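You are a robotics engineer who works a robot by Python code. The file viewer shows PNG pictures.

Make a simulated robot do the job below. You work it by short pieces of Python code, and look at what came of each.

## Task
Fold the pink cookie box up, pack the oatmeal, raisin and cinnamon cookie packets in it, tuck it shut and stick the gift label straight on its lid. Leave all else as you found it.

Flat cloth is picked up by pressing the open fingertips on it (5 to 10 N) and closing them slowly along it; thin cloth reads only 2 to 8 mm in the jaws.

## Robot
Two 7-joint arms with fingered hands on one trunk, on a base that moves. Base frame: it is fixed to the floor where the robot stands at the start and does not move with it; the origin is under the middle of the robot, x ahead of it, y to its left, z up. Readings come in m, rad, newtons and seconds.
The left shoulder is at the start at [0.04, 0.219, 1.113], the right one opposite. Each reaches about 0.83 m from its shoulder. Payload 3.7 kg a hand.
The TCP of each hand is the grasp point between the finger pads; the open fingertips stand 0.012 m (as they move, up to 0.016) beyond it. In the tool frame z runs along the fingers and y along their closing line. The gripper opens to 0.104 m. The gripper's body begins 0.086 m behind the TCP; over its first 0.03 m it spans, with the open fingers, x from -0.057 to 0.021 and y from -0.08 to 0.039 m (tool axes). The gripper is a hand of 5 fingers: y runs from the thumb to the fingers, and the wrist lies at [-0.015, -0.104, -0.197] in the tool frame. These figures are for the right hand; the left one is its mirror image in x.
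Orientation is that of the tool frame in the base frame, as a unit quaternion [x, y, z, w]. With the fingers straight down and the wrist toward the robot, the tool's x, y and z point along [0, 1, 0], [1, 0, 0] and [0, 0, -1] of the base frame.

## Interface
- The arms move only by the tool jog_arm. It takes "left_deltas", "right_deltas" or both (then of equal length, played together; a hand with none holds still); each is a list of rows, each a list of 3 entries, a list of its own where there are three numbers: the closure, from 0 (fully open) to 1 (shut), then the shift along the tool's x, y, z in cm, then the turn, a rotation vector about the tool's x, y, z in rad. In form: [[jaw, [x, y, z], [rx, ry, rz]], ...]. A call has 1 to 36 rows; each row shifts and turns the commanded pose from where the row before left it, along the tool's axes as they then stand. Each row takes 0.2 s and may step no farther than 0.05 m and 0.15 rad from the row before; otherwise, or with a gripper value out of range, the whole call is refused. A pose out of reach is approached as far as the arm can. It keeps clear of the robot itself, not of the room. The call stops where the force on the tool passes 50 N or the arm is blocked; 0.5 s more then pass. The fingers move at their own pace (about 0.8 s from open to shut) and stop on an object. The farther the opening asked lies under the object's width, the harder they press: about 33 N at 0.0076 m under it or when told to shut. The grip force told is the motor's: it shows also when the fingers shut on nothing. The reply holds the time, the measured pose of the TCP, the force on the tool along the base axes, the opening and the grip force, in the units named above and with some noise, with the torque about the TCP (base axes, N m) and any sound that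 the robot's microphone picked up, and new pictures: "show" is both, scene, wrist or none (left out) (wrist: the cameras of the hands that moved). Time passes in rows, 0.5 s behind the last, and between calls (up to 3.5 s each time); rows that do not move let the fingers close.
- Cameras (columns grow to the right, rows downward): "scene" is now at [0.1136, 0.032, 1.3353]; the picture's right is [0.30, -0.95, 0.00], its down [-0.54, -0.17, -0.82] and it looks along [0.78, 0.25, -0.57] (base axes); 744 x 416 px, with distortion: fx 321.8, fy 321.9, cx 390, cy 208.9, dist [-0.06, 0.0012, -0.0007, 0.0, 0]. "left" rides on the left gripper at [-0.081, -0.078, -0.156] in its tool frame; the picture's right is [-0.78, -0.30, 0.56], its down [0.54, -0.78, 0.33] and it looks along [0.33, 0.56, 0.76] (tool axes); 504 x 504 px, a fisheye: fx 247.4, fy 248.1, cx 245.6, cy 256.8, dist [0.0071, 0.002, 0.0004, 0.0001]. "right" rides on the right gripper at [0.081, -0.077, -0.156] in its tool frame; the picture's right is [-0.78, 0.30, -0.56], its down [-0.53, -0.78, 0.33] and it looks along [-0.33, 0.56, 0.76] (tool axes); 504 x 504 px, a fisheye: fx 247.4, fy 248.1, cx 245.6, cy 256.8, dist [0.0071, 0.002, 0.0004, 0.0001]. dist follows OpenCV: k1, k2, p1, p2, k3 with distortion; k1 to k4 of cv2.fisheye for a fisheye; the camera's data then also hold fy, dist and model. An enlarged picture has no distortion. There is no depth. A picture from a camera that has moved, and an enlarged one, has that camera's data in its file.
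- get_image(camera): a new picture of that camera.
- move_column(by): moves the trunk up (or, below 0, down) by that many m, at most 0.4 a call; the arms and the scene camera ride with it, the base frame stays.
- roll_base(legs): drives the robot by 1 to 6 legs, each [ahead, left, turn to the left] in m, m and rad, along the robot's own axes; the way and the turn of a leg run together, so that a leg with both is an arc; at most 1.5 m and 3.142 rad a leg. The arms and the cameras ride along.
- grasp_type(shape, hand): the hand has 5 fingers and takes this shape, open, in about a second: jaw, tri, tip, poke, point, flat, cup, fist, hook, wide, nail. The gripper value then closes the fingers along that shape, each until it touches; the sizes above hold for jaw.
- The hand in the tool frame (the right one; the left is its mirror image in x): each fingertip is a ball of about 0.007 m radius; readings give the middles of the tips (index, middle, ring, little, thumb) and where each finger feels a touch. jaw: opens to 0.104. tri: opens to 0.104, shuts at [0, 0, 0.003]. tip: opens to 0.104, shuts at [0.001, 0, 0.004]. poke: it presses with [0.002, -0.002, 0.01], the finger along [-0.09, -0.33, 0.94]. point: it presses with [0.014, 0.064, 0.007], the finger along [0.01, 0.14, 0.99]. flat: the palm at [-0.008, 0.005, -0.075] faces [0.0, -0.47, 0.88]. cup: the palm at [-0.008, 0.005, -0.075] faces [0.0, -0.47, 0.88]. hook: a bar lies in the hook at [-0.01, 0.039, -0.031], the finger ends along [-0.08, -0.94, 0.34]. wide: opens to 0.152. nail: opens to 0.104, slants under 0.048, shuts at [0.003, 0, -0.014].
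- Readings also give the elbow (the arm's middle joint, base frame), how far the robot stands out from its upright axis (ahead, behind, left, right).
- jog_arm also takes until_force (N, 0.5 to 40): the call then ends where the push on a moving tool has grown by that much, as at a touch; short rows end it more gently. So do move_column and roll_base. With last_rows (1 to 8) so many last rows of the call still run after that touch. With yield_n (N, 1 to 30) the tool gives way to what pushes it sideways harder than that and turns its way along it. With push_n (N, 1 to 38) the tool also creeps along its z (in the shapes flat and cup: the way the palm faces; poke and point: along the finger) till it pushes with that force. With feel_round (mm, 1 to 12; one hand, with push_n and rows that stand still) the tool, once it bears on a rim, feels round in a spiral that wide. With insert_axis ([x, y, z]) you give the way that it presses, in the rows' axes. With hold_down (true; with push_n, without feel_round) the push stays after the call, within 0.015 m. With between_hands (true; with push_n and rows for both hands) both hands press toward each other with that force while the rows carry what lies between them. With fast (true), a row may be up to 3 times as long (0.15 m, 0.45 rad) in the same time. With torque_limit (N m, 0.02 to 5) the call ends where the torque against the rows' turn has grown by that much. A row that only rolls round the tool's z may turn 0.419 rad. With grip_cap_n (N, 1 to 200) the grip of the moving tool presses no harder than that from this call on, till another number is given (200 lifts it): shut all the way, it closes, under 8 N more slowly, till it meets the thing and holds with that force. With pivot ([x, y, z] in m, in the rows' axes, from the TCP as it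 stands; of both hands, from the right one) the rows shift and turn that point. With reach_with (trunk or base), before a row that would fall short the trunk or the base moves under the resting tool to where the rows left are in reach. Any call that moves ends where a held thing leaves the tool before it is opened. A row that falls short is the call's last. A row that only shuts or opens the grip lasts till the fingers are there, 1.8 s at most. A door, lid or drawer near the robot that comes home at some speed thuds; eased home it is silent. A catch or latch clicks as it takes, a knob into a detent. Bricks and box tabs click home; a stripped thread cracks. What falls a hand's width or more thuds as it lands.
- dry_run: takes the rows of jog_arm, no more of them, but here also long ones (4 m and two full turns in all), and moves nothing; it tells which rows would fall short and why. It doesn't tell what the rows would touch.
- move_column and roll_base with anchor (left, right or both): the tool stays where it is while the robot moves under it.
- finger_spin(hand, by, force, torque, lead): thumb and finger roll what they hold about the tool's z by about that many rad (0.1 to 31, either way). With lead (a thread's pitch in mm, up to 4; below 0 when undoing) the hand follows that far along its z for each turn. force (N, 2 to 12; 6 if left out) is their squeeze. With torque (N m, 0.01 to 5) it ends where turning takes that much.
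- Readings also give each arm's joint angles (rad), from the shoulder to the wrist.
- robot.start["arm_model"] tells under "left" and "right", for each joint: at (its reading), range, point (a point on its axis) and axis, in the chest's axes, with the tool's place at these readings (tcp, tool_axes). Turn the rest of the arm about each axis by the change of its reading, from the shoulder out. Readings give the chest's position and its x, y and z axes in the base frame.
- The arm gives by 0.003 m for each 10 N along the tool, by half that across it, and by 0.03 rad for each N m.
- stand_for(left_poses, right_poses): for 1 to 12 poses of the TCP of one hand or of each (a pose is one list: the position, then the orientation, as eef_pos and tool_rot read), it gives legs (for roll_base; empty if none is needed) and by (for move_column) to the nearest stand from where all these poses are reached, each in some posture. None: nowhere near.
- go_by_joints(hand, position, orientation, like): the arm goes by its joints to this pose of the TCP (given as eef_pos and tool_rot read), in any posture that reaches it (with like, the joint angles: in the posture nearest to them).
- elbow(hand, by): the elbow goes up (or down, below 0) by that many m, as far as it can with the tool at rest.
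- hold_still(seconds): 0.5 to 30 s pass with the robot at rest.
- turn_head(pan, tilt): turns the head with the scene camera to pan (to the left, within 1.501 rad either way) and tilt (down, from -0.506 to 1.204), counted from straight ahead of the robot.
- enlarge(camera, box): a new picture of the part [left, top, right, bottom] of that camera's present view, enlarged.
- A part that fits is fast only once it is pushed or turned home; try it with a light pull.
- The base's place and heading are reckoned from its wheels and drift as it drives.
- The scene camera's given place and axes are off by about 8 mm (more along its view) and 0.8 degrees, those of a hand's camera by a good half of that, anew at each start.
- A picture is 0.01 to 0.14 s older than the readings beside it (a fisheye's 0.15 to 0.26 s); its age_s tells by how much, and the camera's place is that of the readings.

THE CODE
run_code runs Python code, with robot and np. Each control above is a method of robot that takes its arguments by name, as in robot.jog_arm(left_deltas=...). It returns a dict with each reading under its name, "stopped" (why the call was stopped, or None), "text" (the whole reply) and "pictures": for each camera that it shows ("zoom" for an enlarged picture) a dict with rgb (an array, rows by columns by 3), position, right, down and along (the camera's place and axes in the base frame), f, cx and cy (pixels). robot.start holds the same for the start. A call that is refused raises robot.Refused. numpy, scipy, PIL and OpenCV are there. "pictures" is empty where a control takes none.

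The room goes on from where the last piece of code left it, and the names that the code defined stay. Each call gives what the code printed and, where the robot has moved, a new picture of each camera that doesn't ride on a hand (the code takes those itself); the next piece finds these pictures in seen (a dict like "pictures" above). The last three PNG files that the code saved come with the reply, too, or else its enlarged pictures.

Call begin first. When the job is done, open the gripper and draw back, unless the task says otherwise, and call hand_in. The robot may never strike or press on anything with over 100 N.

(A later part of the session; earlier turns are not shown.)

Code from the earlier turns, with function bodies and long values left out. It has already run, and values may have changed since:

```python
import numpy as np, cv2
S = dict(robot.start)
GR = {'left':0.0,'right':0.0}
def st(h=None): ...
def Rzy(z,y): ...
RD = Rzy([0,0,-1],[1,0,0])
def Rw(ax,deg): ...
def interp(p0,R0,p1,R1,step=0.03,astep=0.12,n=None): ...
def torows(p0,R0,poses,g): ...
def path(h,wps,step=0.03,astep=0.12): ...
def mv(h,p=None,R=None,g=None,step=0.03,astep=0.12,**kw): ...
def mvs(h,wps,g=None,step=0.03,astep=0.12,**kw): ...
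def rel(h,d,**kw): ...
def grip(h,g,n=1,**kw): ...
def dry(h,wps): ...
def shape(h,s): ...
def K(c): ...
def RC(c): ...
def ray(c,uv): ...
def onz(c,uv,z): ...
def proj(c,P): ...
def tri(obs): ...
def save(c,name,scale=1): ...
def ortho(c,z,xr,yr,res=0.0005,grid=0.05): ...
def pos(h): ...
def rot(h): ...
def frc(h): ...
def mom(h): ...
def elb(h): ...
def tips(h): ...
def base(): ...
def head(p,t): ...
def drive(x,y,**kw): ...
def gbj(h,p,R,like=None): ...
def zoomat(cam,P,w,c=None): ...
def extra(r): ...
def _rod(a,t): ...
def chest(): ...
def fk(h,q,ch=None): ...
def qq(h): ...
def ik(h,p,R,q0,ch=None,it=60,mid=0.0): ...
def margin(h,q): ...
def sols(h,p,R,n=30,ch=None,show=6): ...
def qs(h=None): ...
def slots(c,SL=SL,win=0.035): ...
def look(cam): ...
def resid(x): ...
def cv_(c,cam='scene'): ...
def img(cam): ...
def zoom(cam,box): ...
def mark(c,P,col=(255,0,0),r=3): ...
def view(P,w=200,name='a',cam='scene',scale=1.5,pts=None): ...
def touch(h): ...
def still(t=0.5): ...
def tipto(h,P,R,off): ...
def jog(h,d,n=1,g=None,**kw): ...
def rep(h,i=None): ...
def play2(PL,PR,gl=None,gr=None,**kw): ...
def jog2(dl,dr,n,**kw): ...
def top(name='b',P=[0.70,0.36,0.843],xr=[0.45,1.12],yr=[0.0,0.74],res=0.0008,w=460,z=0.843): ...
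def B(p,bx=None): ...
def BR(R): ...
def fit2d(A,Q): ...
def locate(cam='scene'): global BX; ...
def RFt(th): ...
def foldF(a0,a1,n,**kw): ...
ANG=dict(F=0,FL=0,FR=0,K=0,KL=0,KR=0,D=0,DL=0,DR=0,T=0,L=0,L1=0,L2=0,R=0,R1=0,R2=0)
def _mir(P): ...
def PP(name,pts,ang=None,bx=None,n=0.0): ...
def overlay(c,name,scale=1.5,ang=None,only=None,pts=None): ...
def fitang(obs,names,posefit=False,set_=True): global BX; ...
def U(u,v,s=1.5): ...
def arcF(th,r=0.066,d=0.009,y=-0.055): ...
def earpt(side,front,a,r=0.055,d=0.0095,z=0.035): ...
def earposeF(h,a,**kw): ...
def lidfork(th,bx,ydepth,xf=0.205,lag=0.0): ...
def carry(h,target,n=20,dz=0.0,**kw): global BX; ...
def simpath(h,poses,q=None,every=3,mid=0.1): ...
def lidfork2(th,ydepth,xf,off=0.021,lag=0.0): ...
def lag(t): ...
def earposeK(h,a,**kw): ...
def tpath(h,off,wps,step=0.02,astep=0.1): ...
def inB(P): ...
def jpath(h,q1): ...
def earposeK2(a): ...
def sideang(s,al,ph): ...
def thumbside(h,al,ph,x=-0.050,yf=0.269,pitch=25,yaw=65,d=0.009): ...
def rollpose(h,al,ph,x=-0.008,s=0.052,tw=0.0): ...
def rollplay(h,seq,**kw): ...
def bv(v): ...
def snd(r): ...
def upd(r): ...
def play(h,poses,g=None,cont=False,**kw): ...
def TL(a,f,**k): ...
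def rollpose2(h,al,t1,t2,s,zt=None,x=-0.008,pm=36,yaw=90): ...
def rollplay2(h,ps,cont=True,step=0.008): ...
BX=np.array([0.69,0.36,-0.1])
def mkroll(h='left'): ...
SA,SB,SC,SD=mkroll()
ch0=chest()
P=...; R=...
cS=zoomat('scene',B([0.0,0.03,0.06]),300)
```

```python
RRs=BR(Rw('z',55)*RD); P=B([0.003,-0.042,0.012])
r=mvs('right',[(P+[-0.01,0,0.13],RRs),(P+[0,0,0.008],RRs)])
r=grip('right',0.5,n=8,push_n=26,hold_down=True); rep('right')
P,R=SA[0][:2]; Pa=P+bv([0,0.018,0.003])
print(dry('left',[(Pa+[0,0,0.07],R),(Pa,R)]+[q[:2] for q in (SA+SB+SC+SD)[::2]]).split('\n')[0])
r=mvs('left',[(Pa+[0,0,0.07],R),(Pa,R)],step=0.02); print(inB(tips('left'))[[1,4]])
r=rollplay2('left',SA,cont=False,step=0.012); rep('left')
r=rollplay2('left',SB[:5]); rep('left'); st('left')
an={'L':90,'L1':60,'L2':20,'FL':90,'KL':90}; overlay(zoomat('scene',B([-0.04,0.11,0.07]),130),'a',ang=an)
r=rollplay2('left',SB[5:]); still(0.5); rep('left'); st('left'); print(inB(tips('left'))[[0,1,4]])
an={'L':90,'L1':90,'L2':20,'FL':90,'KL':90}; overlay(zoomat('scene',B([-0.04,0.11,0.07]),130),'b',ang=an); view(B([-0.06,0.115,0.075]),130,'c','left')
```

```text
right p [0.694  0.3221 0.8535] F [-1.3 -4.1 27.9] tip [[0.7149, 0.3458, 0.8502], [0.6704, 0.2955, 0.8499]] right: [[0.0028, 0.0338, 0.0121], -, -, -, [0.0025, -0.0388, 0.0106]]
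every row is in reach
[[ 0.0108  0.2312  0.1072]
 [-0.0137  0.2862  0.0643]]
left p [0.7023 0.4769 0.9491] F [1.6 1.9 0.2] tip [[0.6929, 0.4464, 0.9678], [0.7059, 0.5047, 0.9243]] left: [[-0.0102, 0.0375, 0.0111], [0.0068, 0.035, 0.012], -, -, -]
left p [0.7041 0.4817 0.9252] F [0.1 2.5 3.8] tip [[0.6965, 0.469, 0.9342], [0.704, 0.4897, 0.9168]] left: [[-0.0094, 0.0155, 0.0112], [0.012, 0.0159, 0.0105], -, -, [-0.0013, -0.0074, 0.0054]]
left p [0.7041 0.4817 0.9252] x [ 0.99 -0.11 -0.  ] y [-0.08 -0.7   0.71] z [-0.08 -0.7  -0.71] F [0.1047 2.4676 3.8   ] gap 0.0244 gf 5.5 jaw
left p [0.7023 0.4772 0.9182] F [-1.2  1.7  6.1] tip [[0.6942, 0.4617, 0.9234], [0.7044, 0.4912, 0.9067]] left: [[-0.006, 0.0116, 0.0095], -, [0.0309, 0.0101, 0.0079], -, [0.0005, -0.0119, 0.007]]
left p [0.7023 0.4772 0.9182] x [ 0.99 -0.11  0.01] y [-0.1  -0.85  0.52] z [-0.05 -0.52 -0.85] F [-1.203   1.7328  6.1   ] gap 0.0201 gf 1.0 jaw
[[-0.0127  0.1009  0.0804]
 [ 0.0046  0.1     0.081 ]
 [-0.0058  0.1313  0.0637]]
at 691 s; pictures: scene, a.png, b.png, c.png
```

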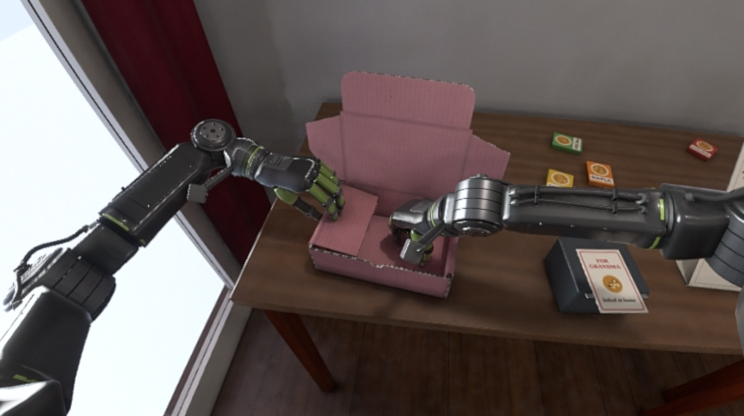

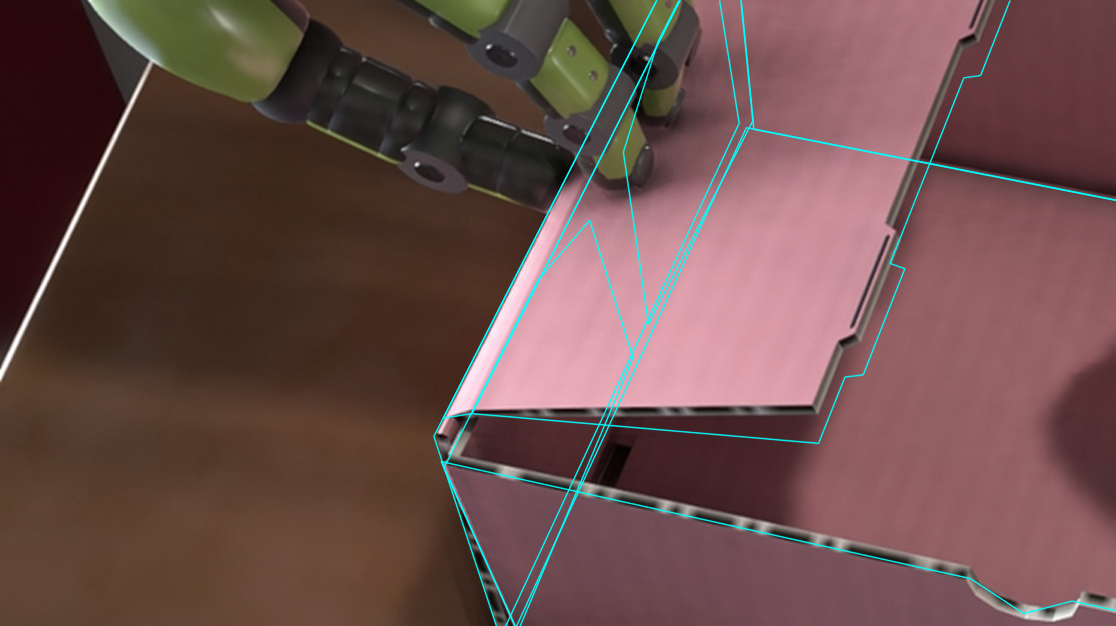

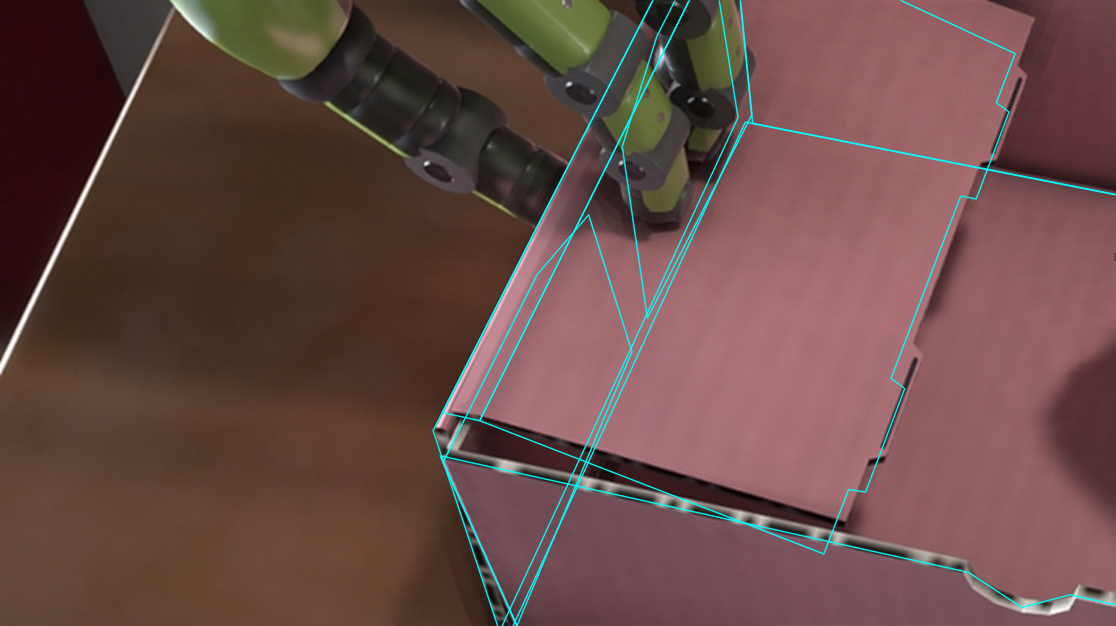

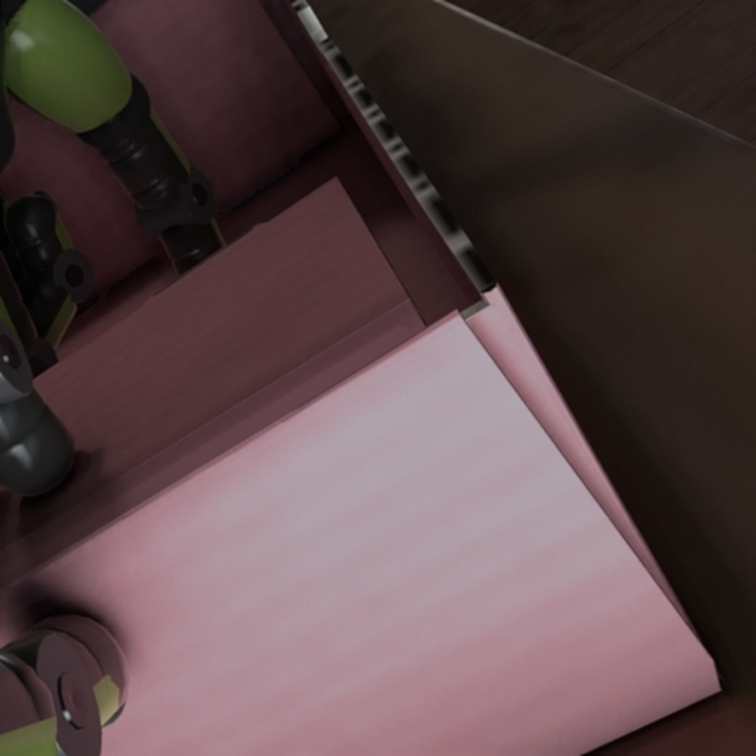

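```python
r=rollplay2('left',[rollpose2('left',90,*q) for q in [(96,20,0.012,0.059),(102,20,0.012,0.058)]]); still(0.5); rep('left')
an={'L':90,'L1':90,'L2':24,'FL':90,'KL':90}; overlay(zoomat('scene',B([-0.04,0.11,0.07]),130),'a',ang=an)
r=rollplay2('left',[rollpose2('left',90,*q) for q in [(94,24,0.019,0.057)]]+SC); still(0.5); rep('left'); st('left'); print(inB(tips('left'))[[0,1,4]])
an={'L':90,'L1':85,'L2':65,'FL':90,'KL':90}; overlay(zoomat('scene',B([-0.04,0.11,0.06]),130),'b',ang=an); view(B([-0.06,0.115,0.075]),130,'c','left')
```

```text
left p [0.7029 0.4755 0.917 ] F [0.2 0.7 6.3] tip [[0.6949, 0.4598, 0.9215], [0.7051, 0.4901, 0.9062]] left: [[-0.0064, 0.0119, 0.0074], -, [0.031, 0.0108, 0.0079], -, [0.0, -0.0131, 0.0053]]
left p [0.7008 0.4688 0.8873] F [0.8 2.5 3. ] tip [[0.6918, 0.4451, 0.8839], [0.7038, 0.4893, 0.884]] left: [[-0.0063, 0.0201, 0.007], [0.0112, 0.021, 0.0069], -, -, [-0.0007, -0.0149, 0.003]]
left p [0.7008 0.4688 0.8873] x [ 0.99 -0.11  0.  ] y [-0.11 -0.99  0.01] z [ 0.   -0.01 -1.  ] F [0.7747 2.5    3.    ] gap 0.0342 gf 9.5 jaw
[[-0.0132  0.084   0.0409]
 [ 0.0041  0.0829  0.0409]
 [-0.0063  0.1294  0.041 ]]
at 695 s; pictures: scene, a.png, b.png, c.png
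```

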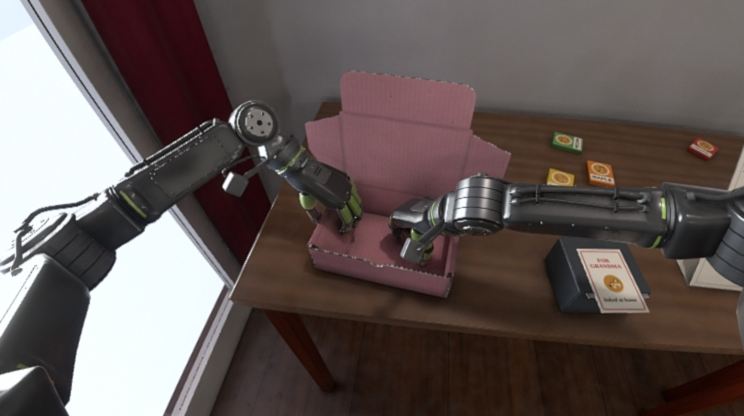

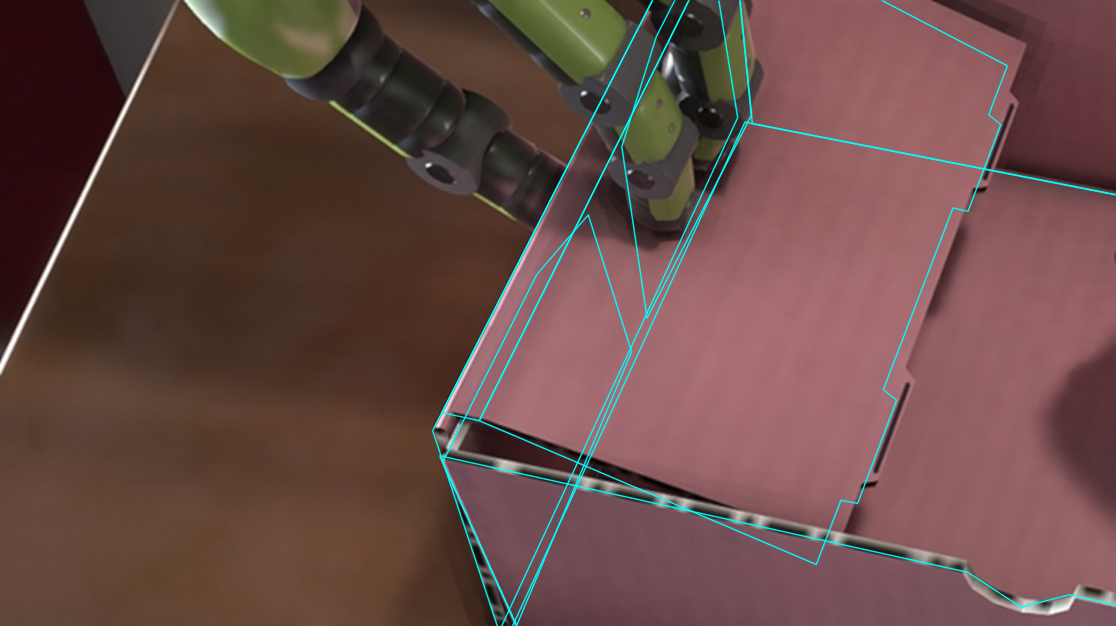

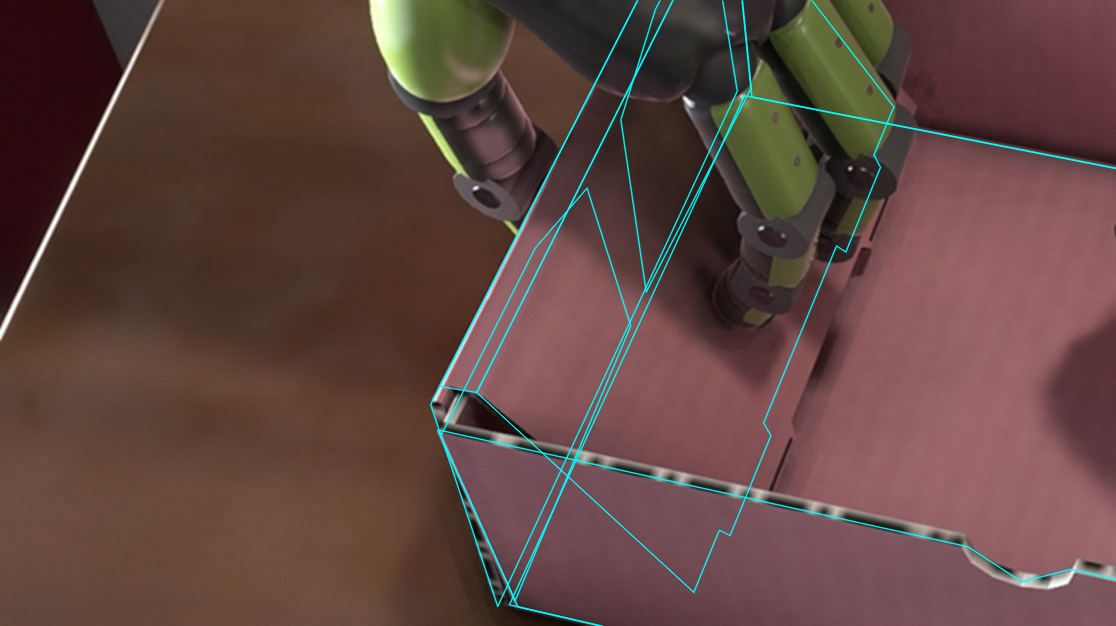

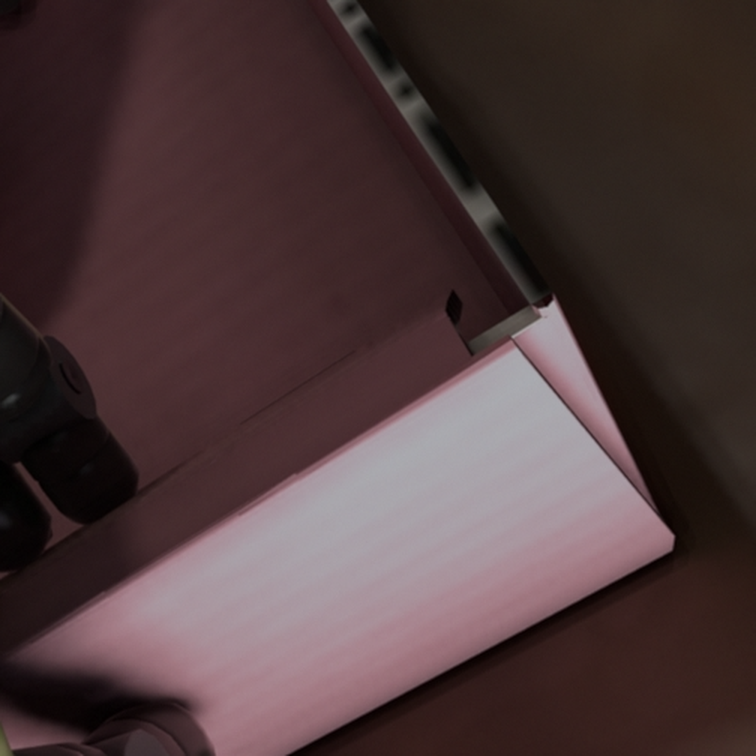

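```python
r=grip('left',GR['left'],grip_cap_n=20)
for q in SD+[rollpose2('left',90,87,94,0.045,0.031)]:
    r=rollplay2('left',[q],step=0.003); still(0.5); print('g %.2f'%GR['left'],inB(tips('left'))[[0,1,4],1],frc('left').round(1),S['left_finger_gap'],S['left_gripper_force'])
view(B([0,0.114,0.02]),160,'a','right'); view(B([-0.02,0.11,0.05]),130,'b')
```

```text
g 0.75 [0.0926 0.0885 0.1295] [1.  3.  3.4] 0.0275 3.8
g 0.80 [0.0941 0.0945 0.1284] [0.7 5.  5.5] 0.0235 14.2
g 0.86 [0.098  0.0969 0.1285] [-0.7  1.1  6.5] 0.0229 19.8
g 0.90 [0.0976 0.0972 0.1289] [-0.9 -1.3  5.5] 0.0228 20.2
at 701 s; pictures: scene, a.png, b.png
```

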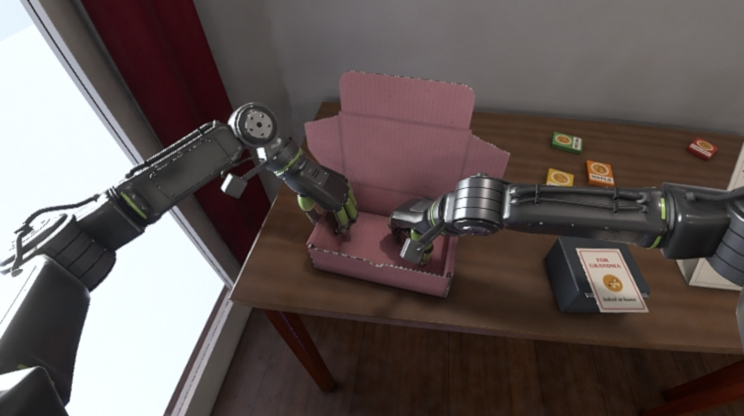

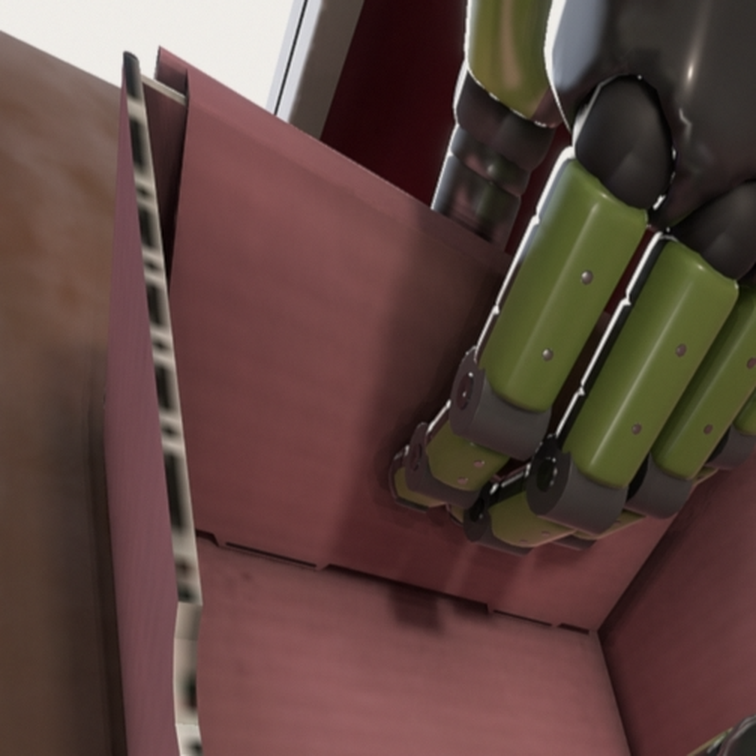

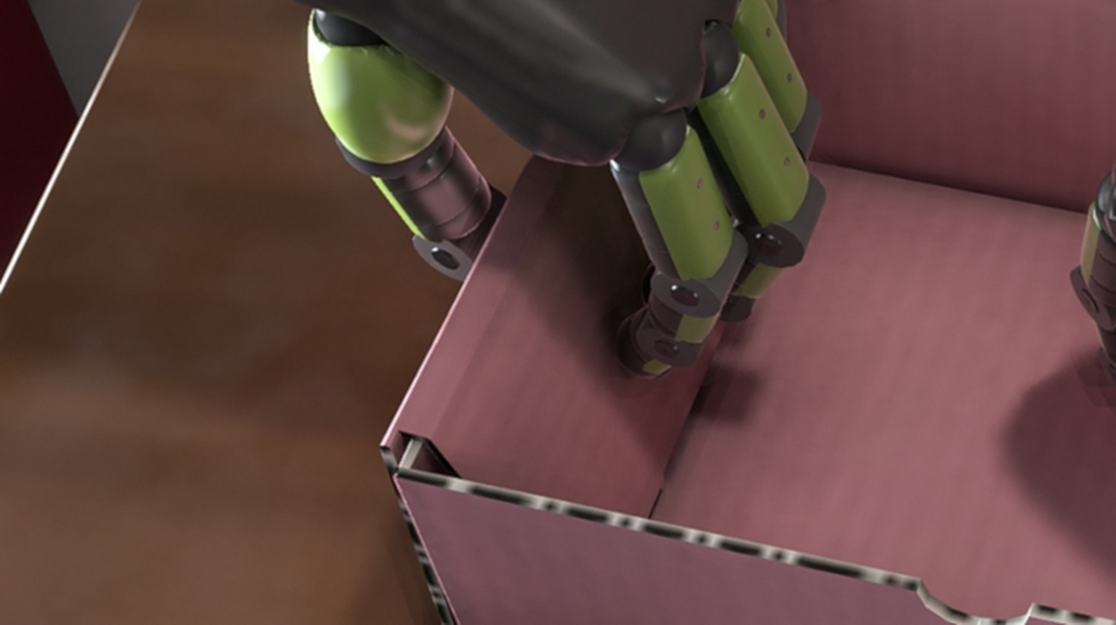

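```python
def pivot(h,Pp,axis,deg,n,d=(0,0,0),g=None,**kw):
    p0,R0=pos(h),rot(h); out=[]
    for s in np.linspace(0,1,n+1)[1:]:
        Rr=Rw(axis,deg*s); out.append((Pp+Rr.apply(p0-Pp)+np.array(d)*s,Rr*R0))
    return play(h,out,g,**kw)
for i in range(3):
    r=pivot('left',tips('left')[4],bv([1,0,0]),-5,3,d=[0,0,0.001]); still(0.5)
    print(inB(tips('left'))[[0,1,4],1:].round(4).tolist(),frc('left').round(1),S['left_finger_gap'],S['left_gripper_force'])
    if S['left_finger_gap']<0.014: break
view(B([0,0.114,0.02]),160,'a','right'); view(B([-0.02,0.11,0.05]),130,'b')
```

```text
[[0.1006, 0.0366], [0.099, 0.0381], [0.1285, 0.0357]] [1.4 1.  3.7] 0.0221 20.1
[[0.1025, 0.0379], [0.101, 0.0386], [0.1295, 0.0344]] [-2.3  1.4 -0.3] 0.0212 20.6
[[0.102, 0.0396], [0.1013, 0.0423], [0.1287, 0.0352]] [-0.5  2.1 -0.4] 0.0199 20.4
at 705 s; pictures: scene, a.png, b.png
```

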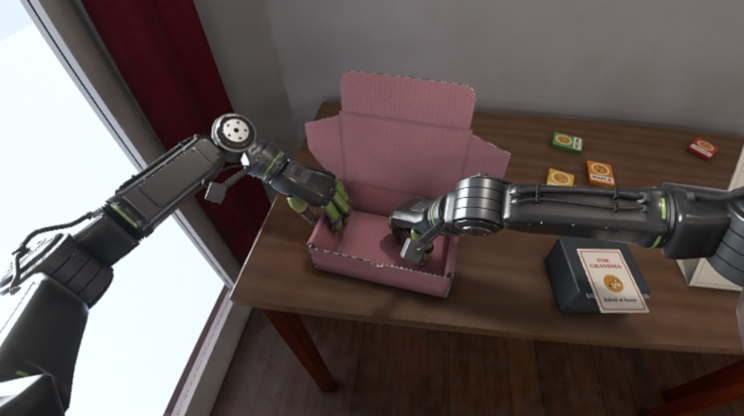

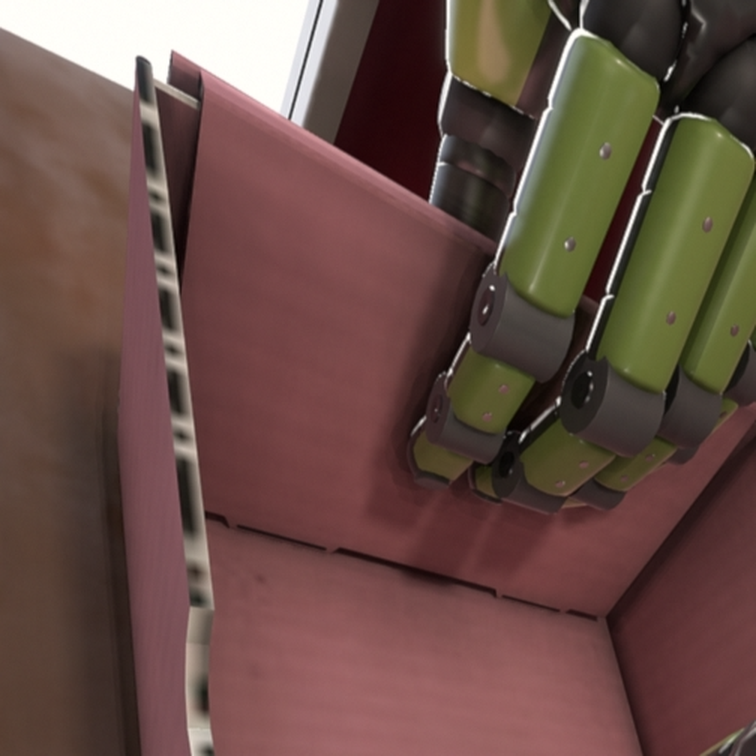

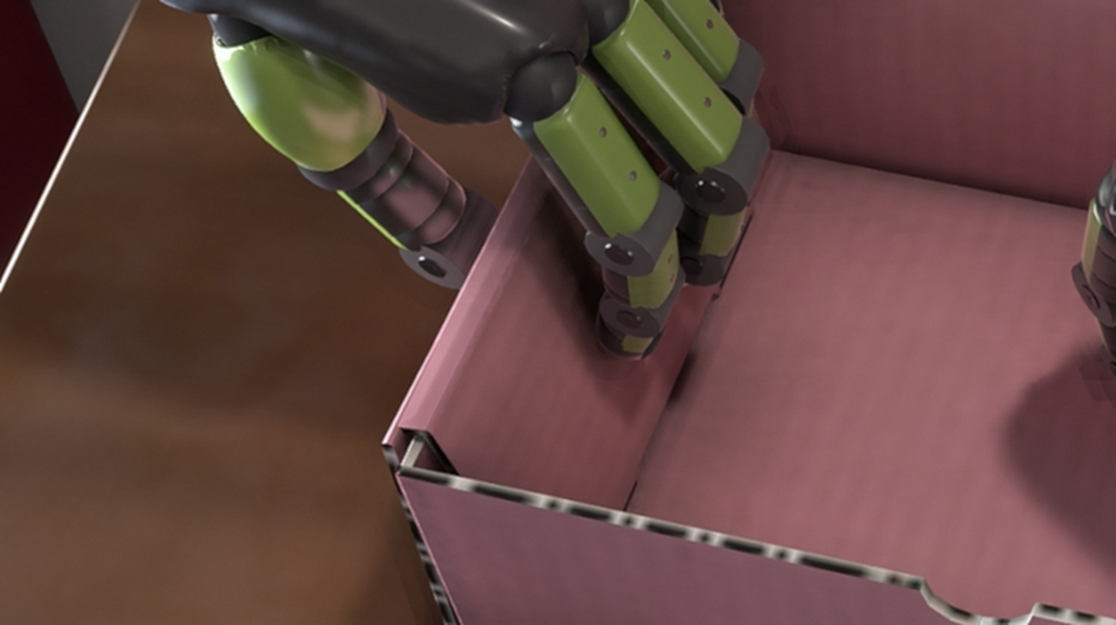

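```python
r=grip('left',1.0,n=2,grip_cap_n=33); print(inB(tips('left'))[[0,1,4],1:].round(4).tolist(),frc('left').round(1),S['left_finger_gap'],S['left_gripper_force'])
for i in range(3):
    if S['left_finger_gap']<0.0105: break
    r=pivot('left',tips('left')[4],bv([1,0,0]),-2,3,d=bv([0,0.0008,0.0015])); still(0.5)
    print(inB(tips('left'))[[0,1,4],1:].round(4).tolist(),frc('left').round(1),S['left_finger_gap'],S['left_gripper_force'])
view(B([0,0.114,0.02]),160,'a','right'); view(B([-0.02,0.11,0.05]),130,'b')
```

```text
[[0.1093, 0.0384], [0.1083, 0.0397], [0.1282, 0.0354]] [0.7 6.1 0.7] 0.0134 32.4
[[0.1099, 0.0391], [0.1086, 0.0413], [0.1283, 0.0356]] [ 2.3  4.8 -0.2] 0.0122 32.9
[[0.1106, 0.0395], [0.1093, 0.0416], [0.1287, 0.0352]] [ 1.7  3.4 -2. ] 0.0123 33.1
[[0.1103, 0.0429], [0.1087, 0.0441], [0.1283, 0.0381]] [ 0.7  1.8 -3.2] 0.0113 33.1
at 710 s; pictures: scene, a.png, b.png
```

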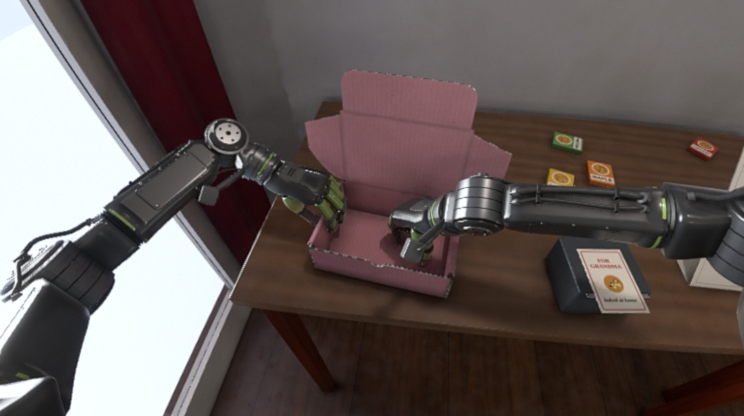

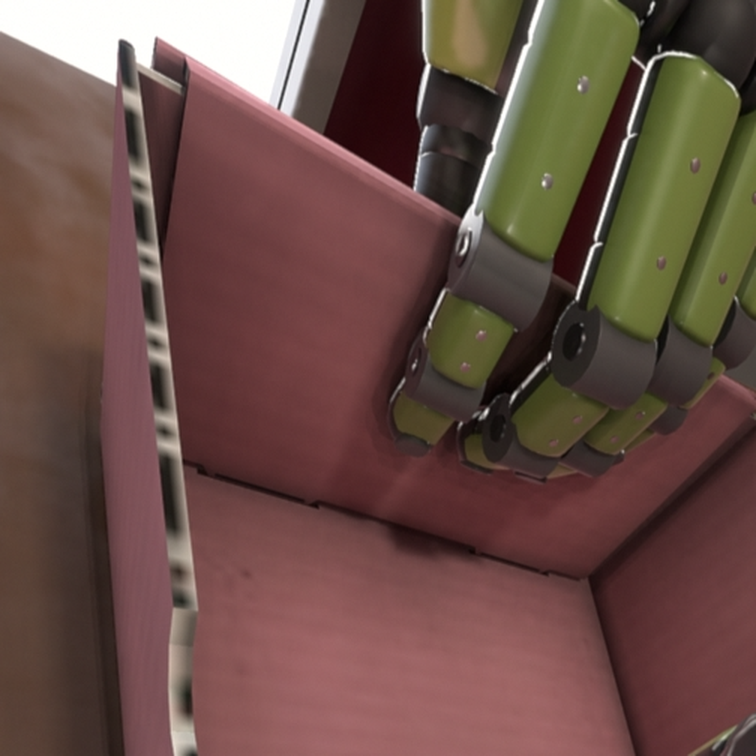

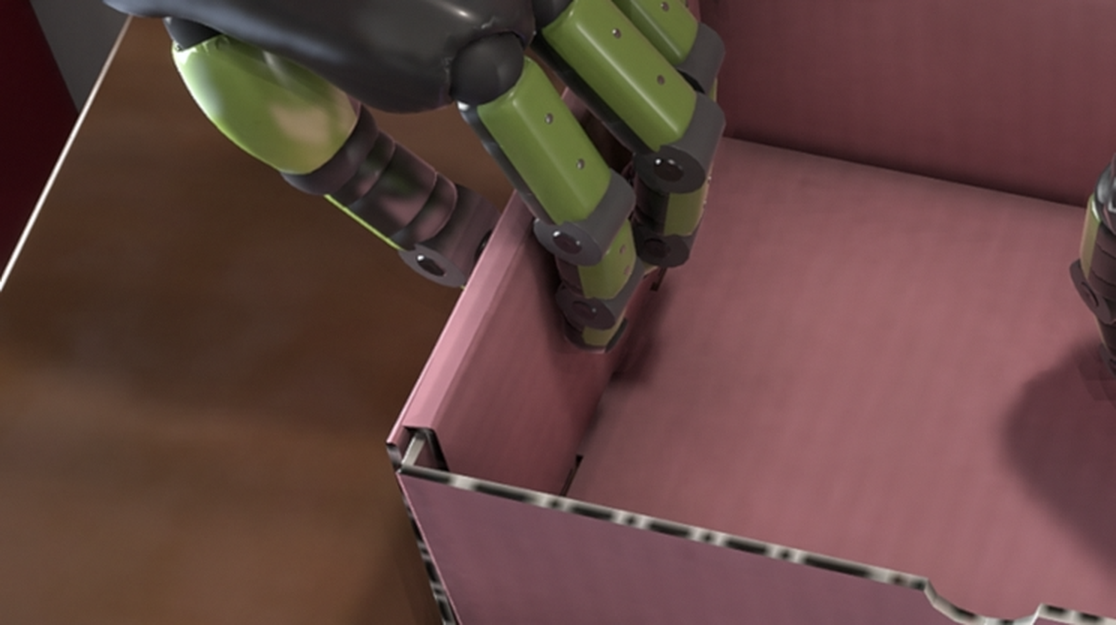

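```python
r=pivot('left',pos('left'),bv([1,0,0]),12,5,d=[0,0,-0.002]); still(0.5); print(frc('left').round(1),S['left_finger_gap'],S['left_gripper_force'])
r=grip('left',0.62,n=3); rep('left')
r=jog('left',[0,0,0.09],5)
view(B([-0.04,0.114,0.0]),55,'a','right'); view(B([0.04,0.114,0.0]),55,'b','right'); view(B([0,0.0,0.05]),270,'c')
```

```text
[-1.2  0.3 -1.7] 0.0086 33.3
  SOUND: heard: click, click
left p [0.7044 0.4816 0.8863] F [ 0.3  0.1 -0.1] tip [[0.6948, 0.455, 0.8857], [0.7075, 0.5092, 0.8798]]
at 716 s; pictures: scene, a.png, b.png, c.png
```

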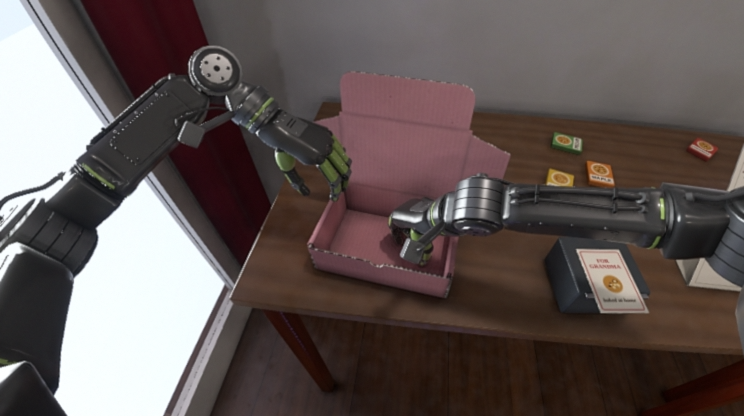

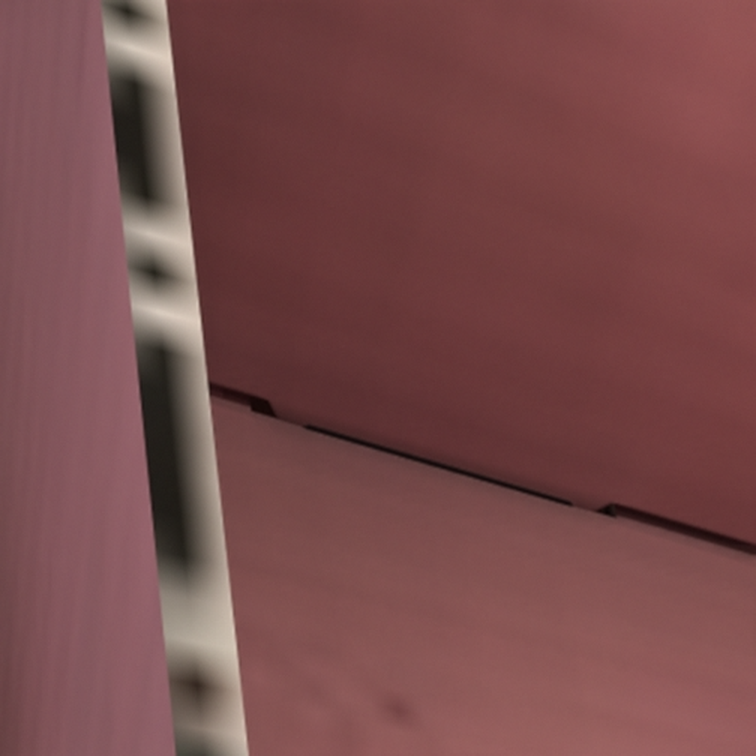

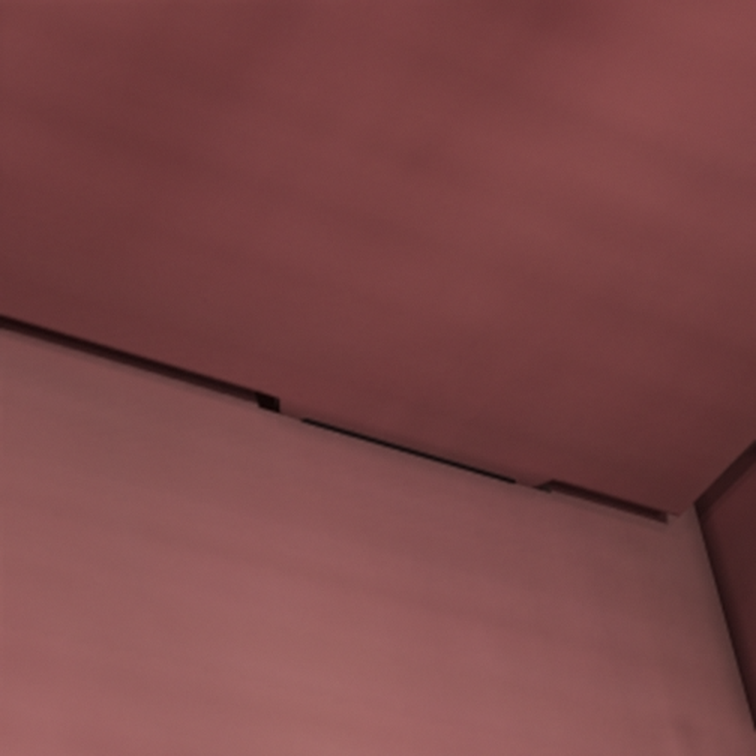

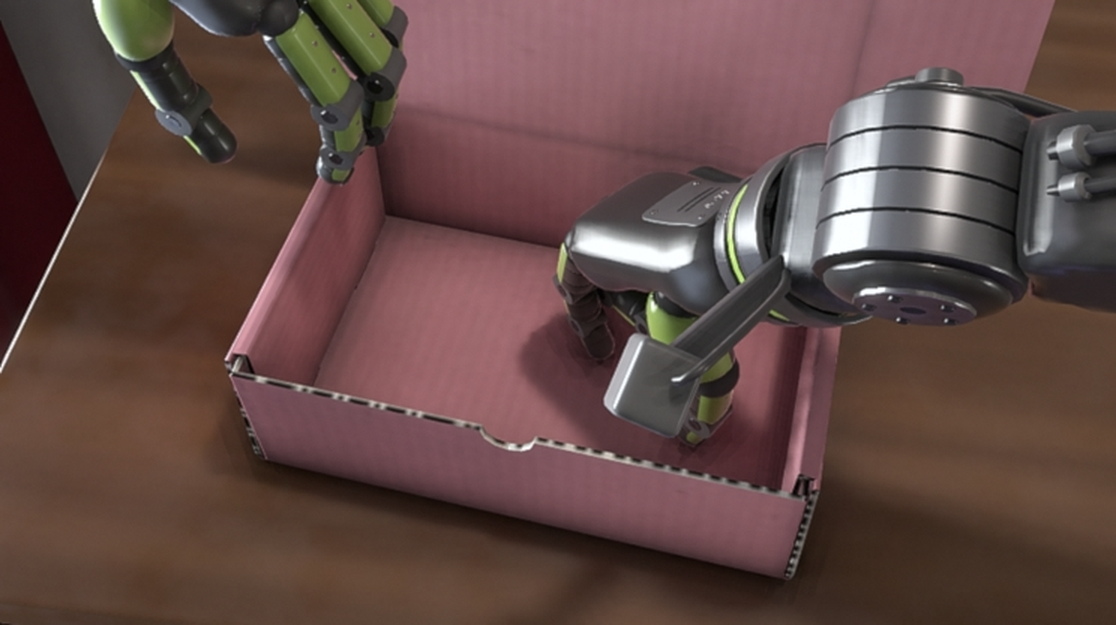

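```python
ANG.update({'L':90,'L1':88,'L2':92,'FL':90,'KL':90})
r=jog('right',[0,0,0.02],2); r=jog('right',[0,0,0.11],5)
shape('right','tri'); grip('right',0.0)
r=mv('right',[0.74,0.10,1.03],Rw('z',10)*RD)
r=mv('left',B([0.003,0.045,0.11]),BR(Rw('z',-60)*RD))
za=zoomat('left',B([-0.04,-0.114,0.0]),45); zb=zoomat('left',B([0.04,-0.114,0.0]),45)
save(np.concatenate([za['rgb'],zb['rgb']],1),'a')
r=mv('left',[0.60,0.60,1.06],Rw('z',-50)*RD)
r=mv('right',[0.80,-0.08,1.02],Rw('z',-10)*RD); qs('right')
cP=zoomat('right',[0.89,-0.05,0.858],260); save(cP,'b',1.5)
save(ortho(cP,0.858,[0.76,1.04],[-0.18,0.06],res=0.0003,grid=0.02),'c')
```

```text
right [ 1.787  1.159 -1.682  1.609  1.251 -1.145  0.721] elbow [ 0.4267 -0.1955  1.1925]
at 729 s; pictures: scene, a.png, b.png, c.png
```

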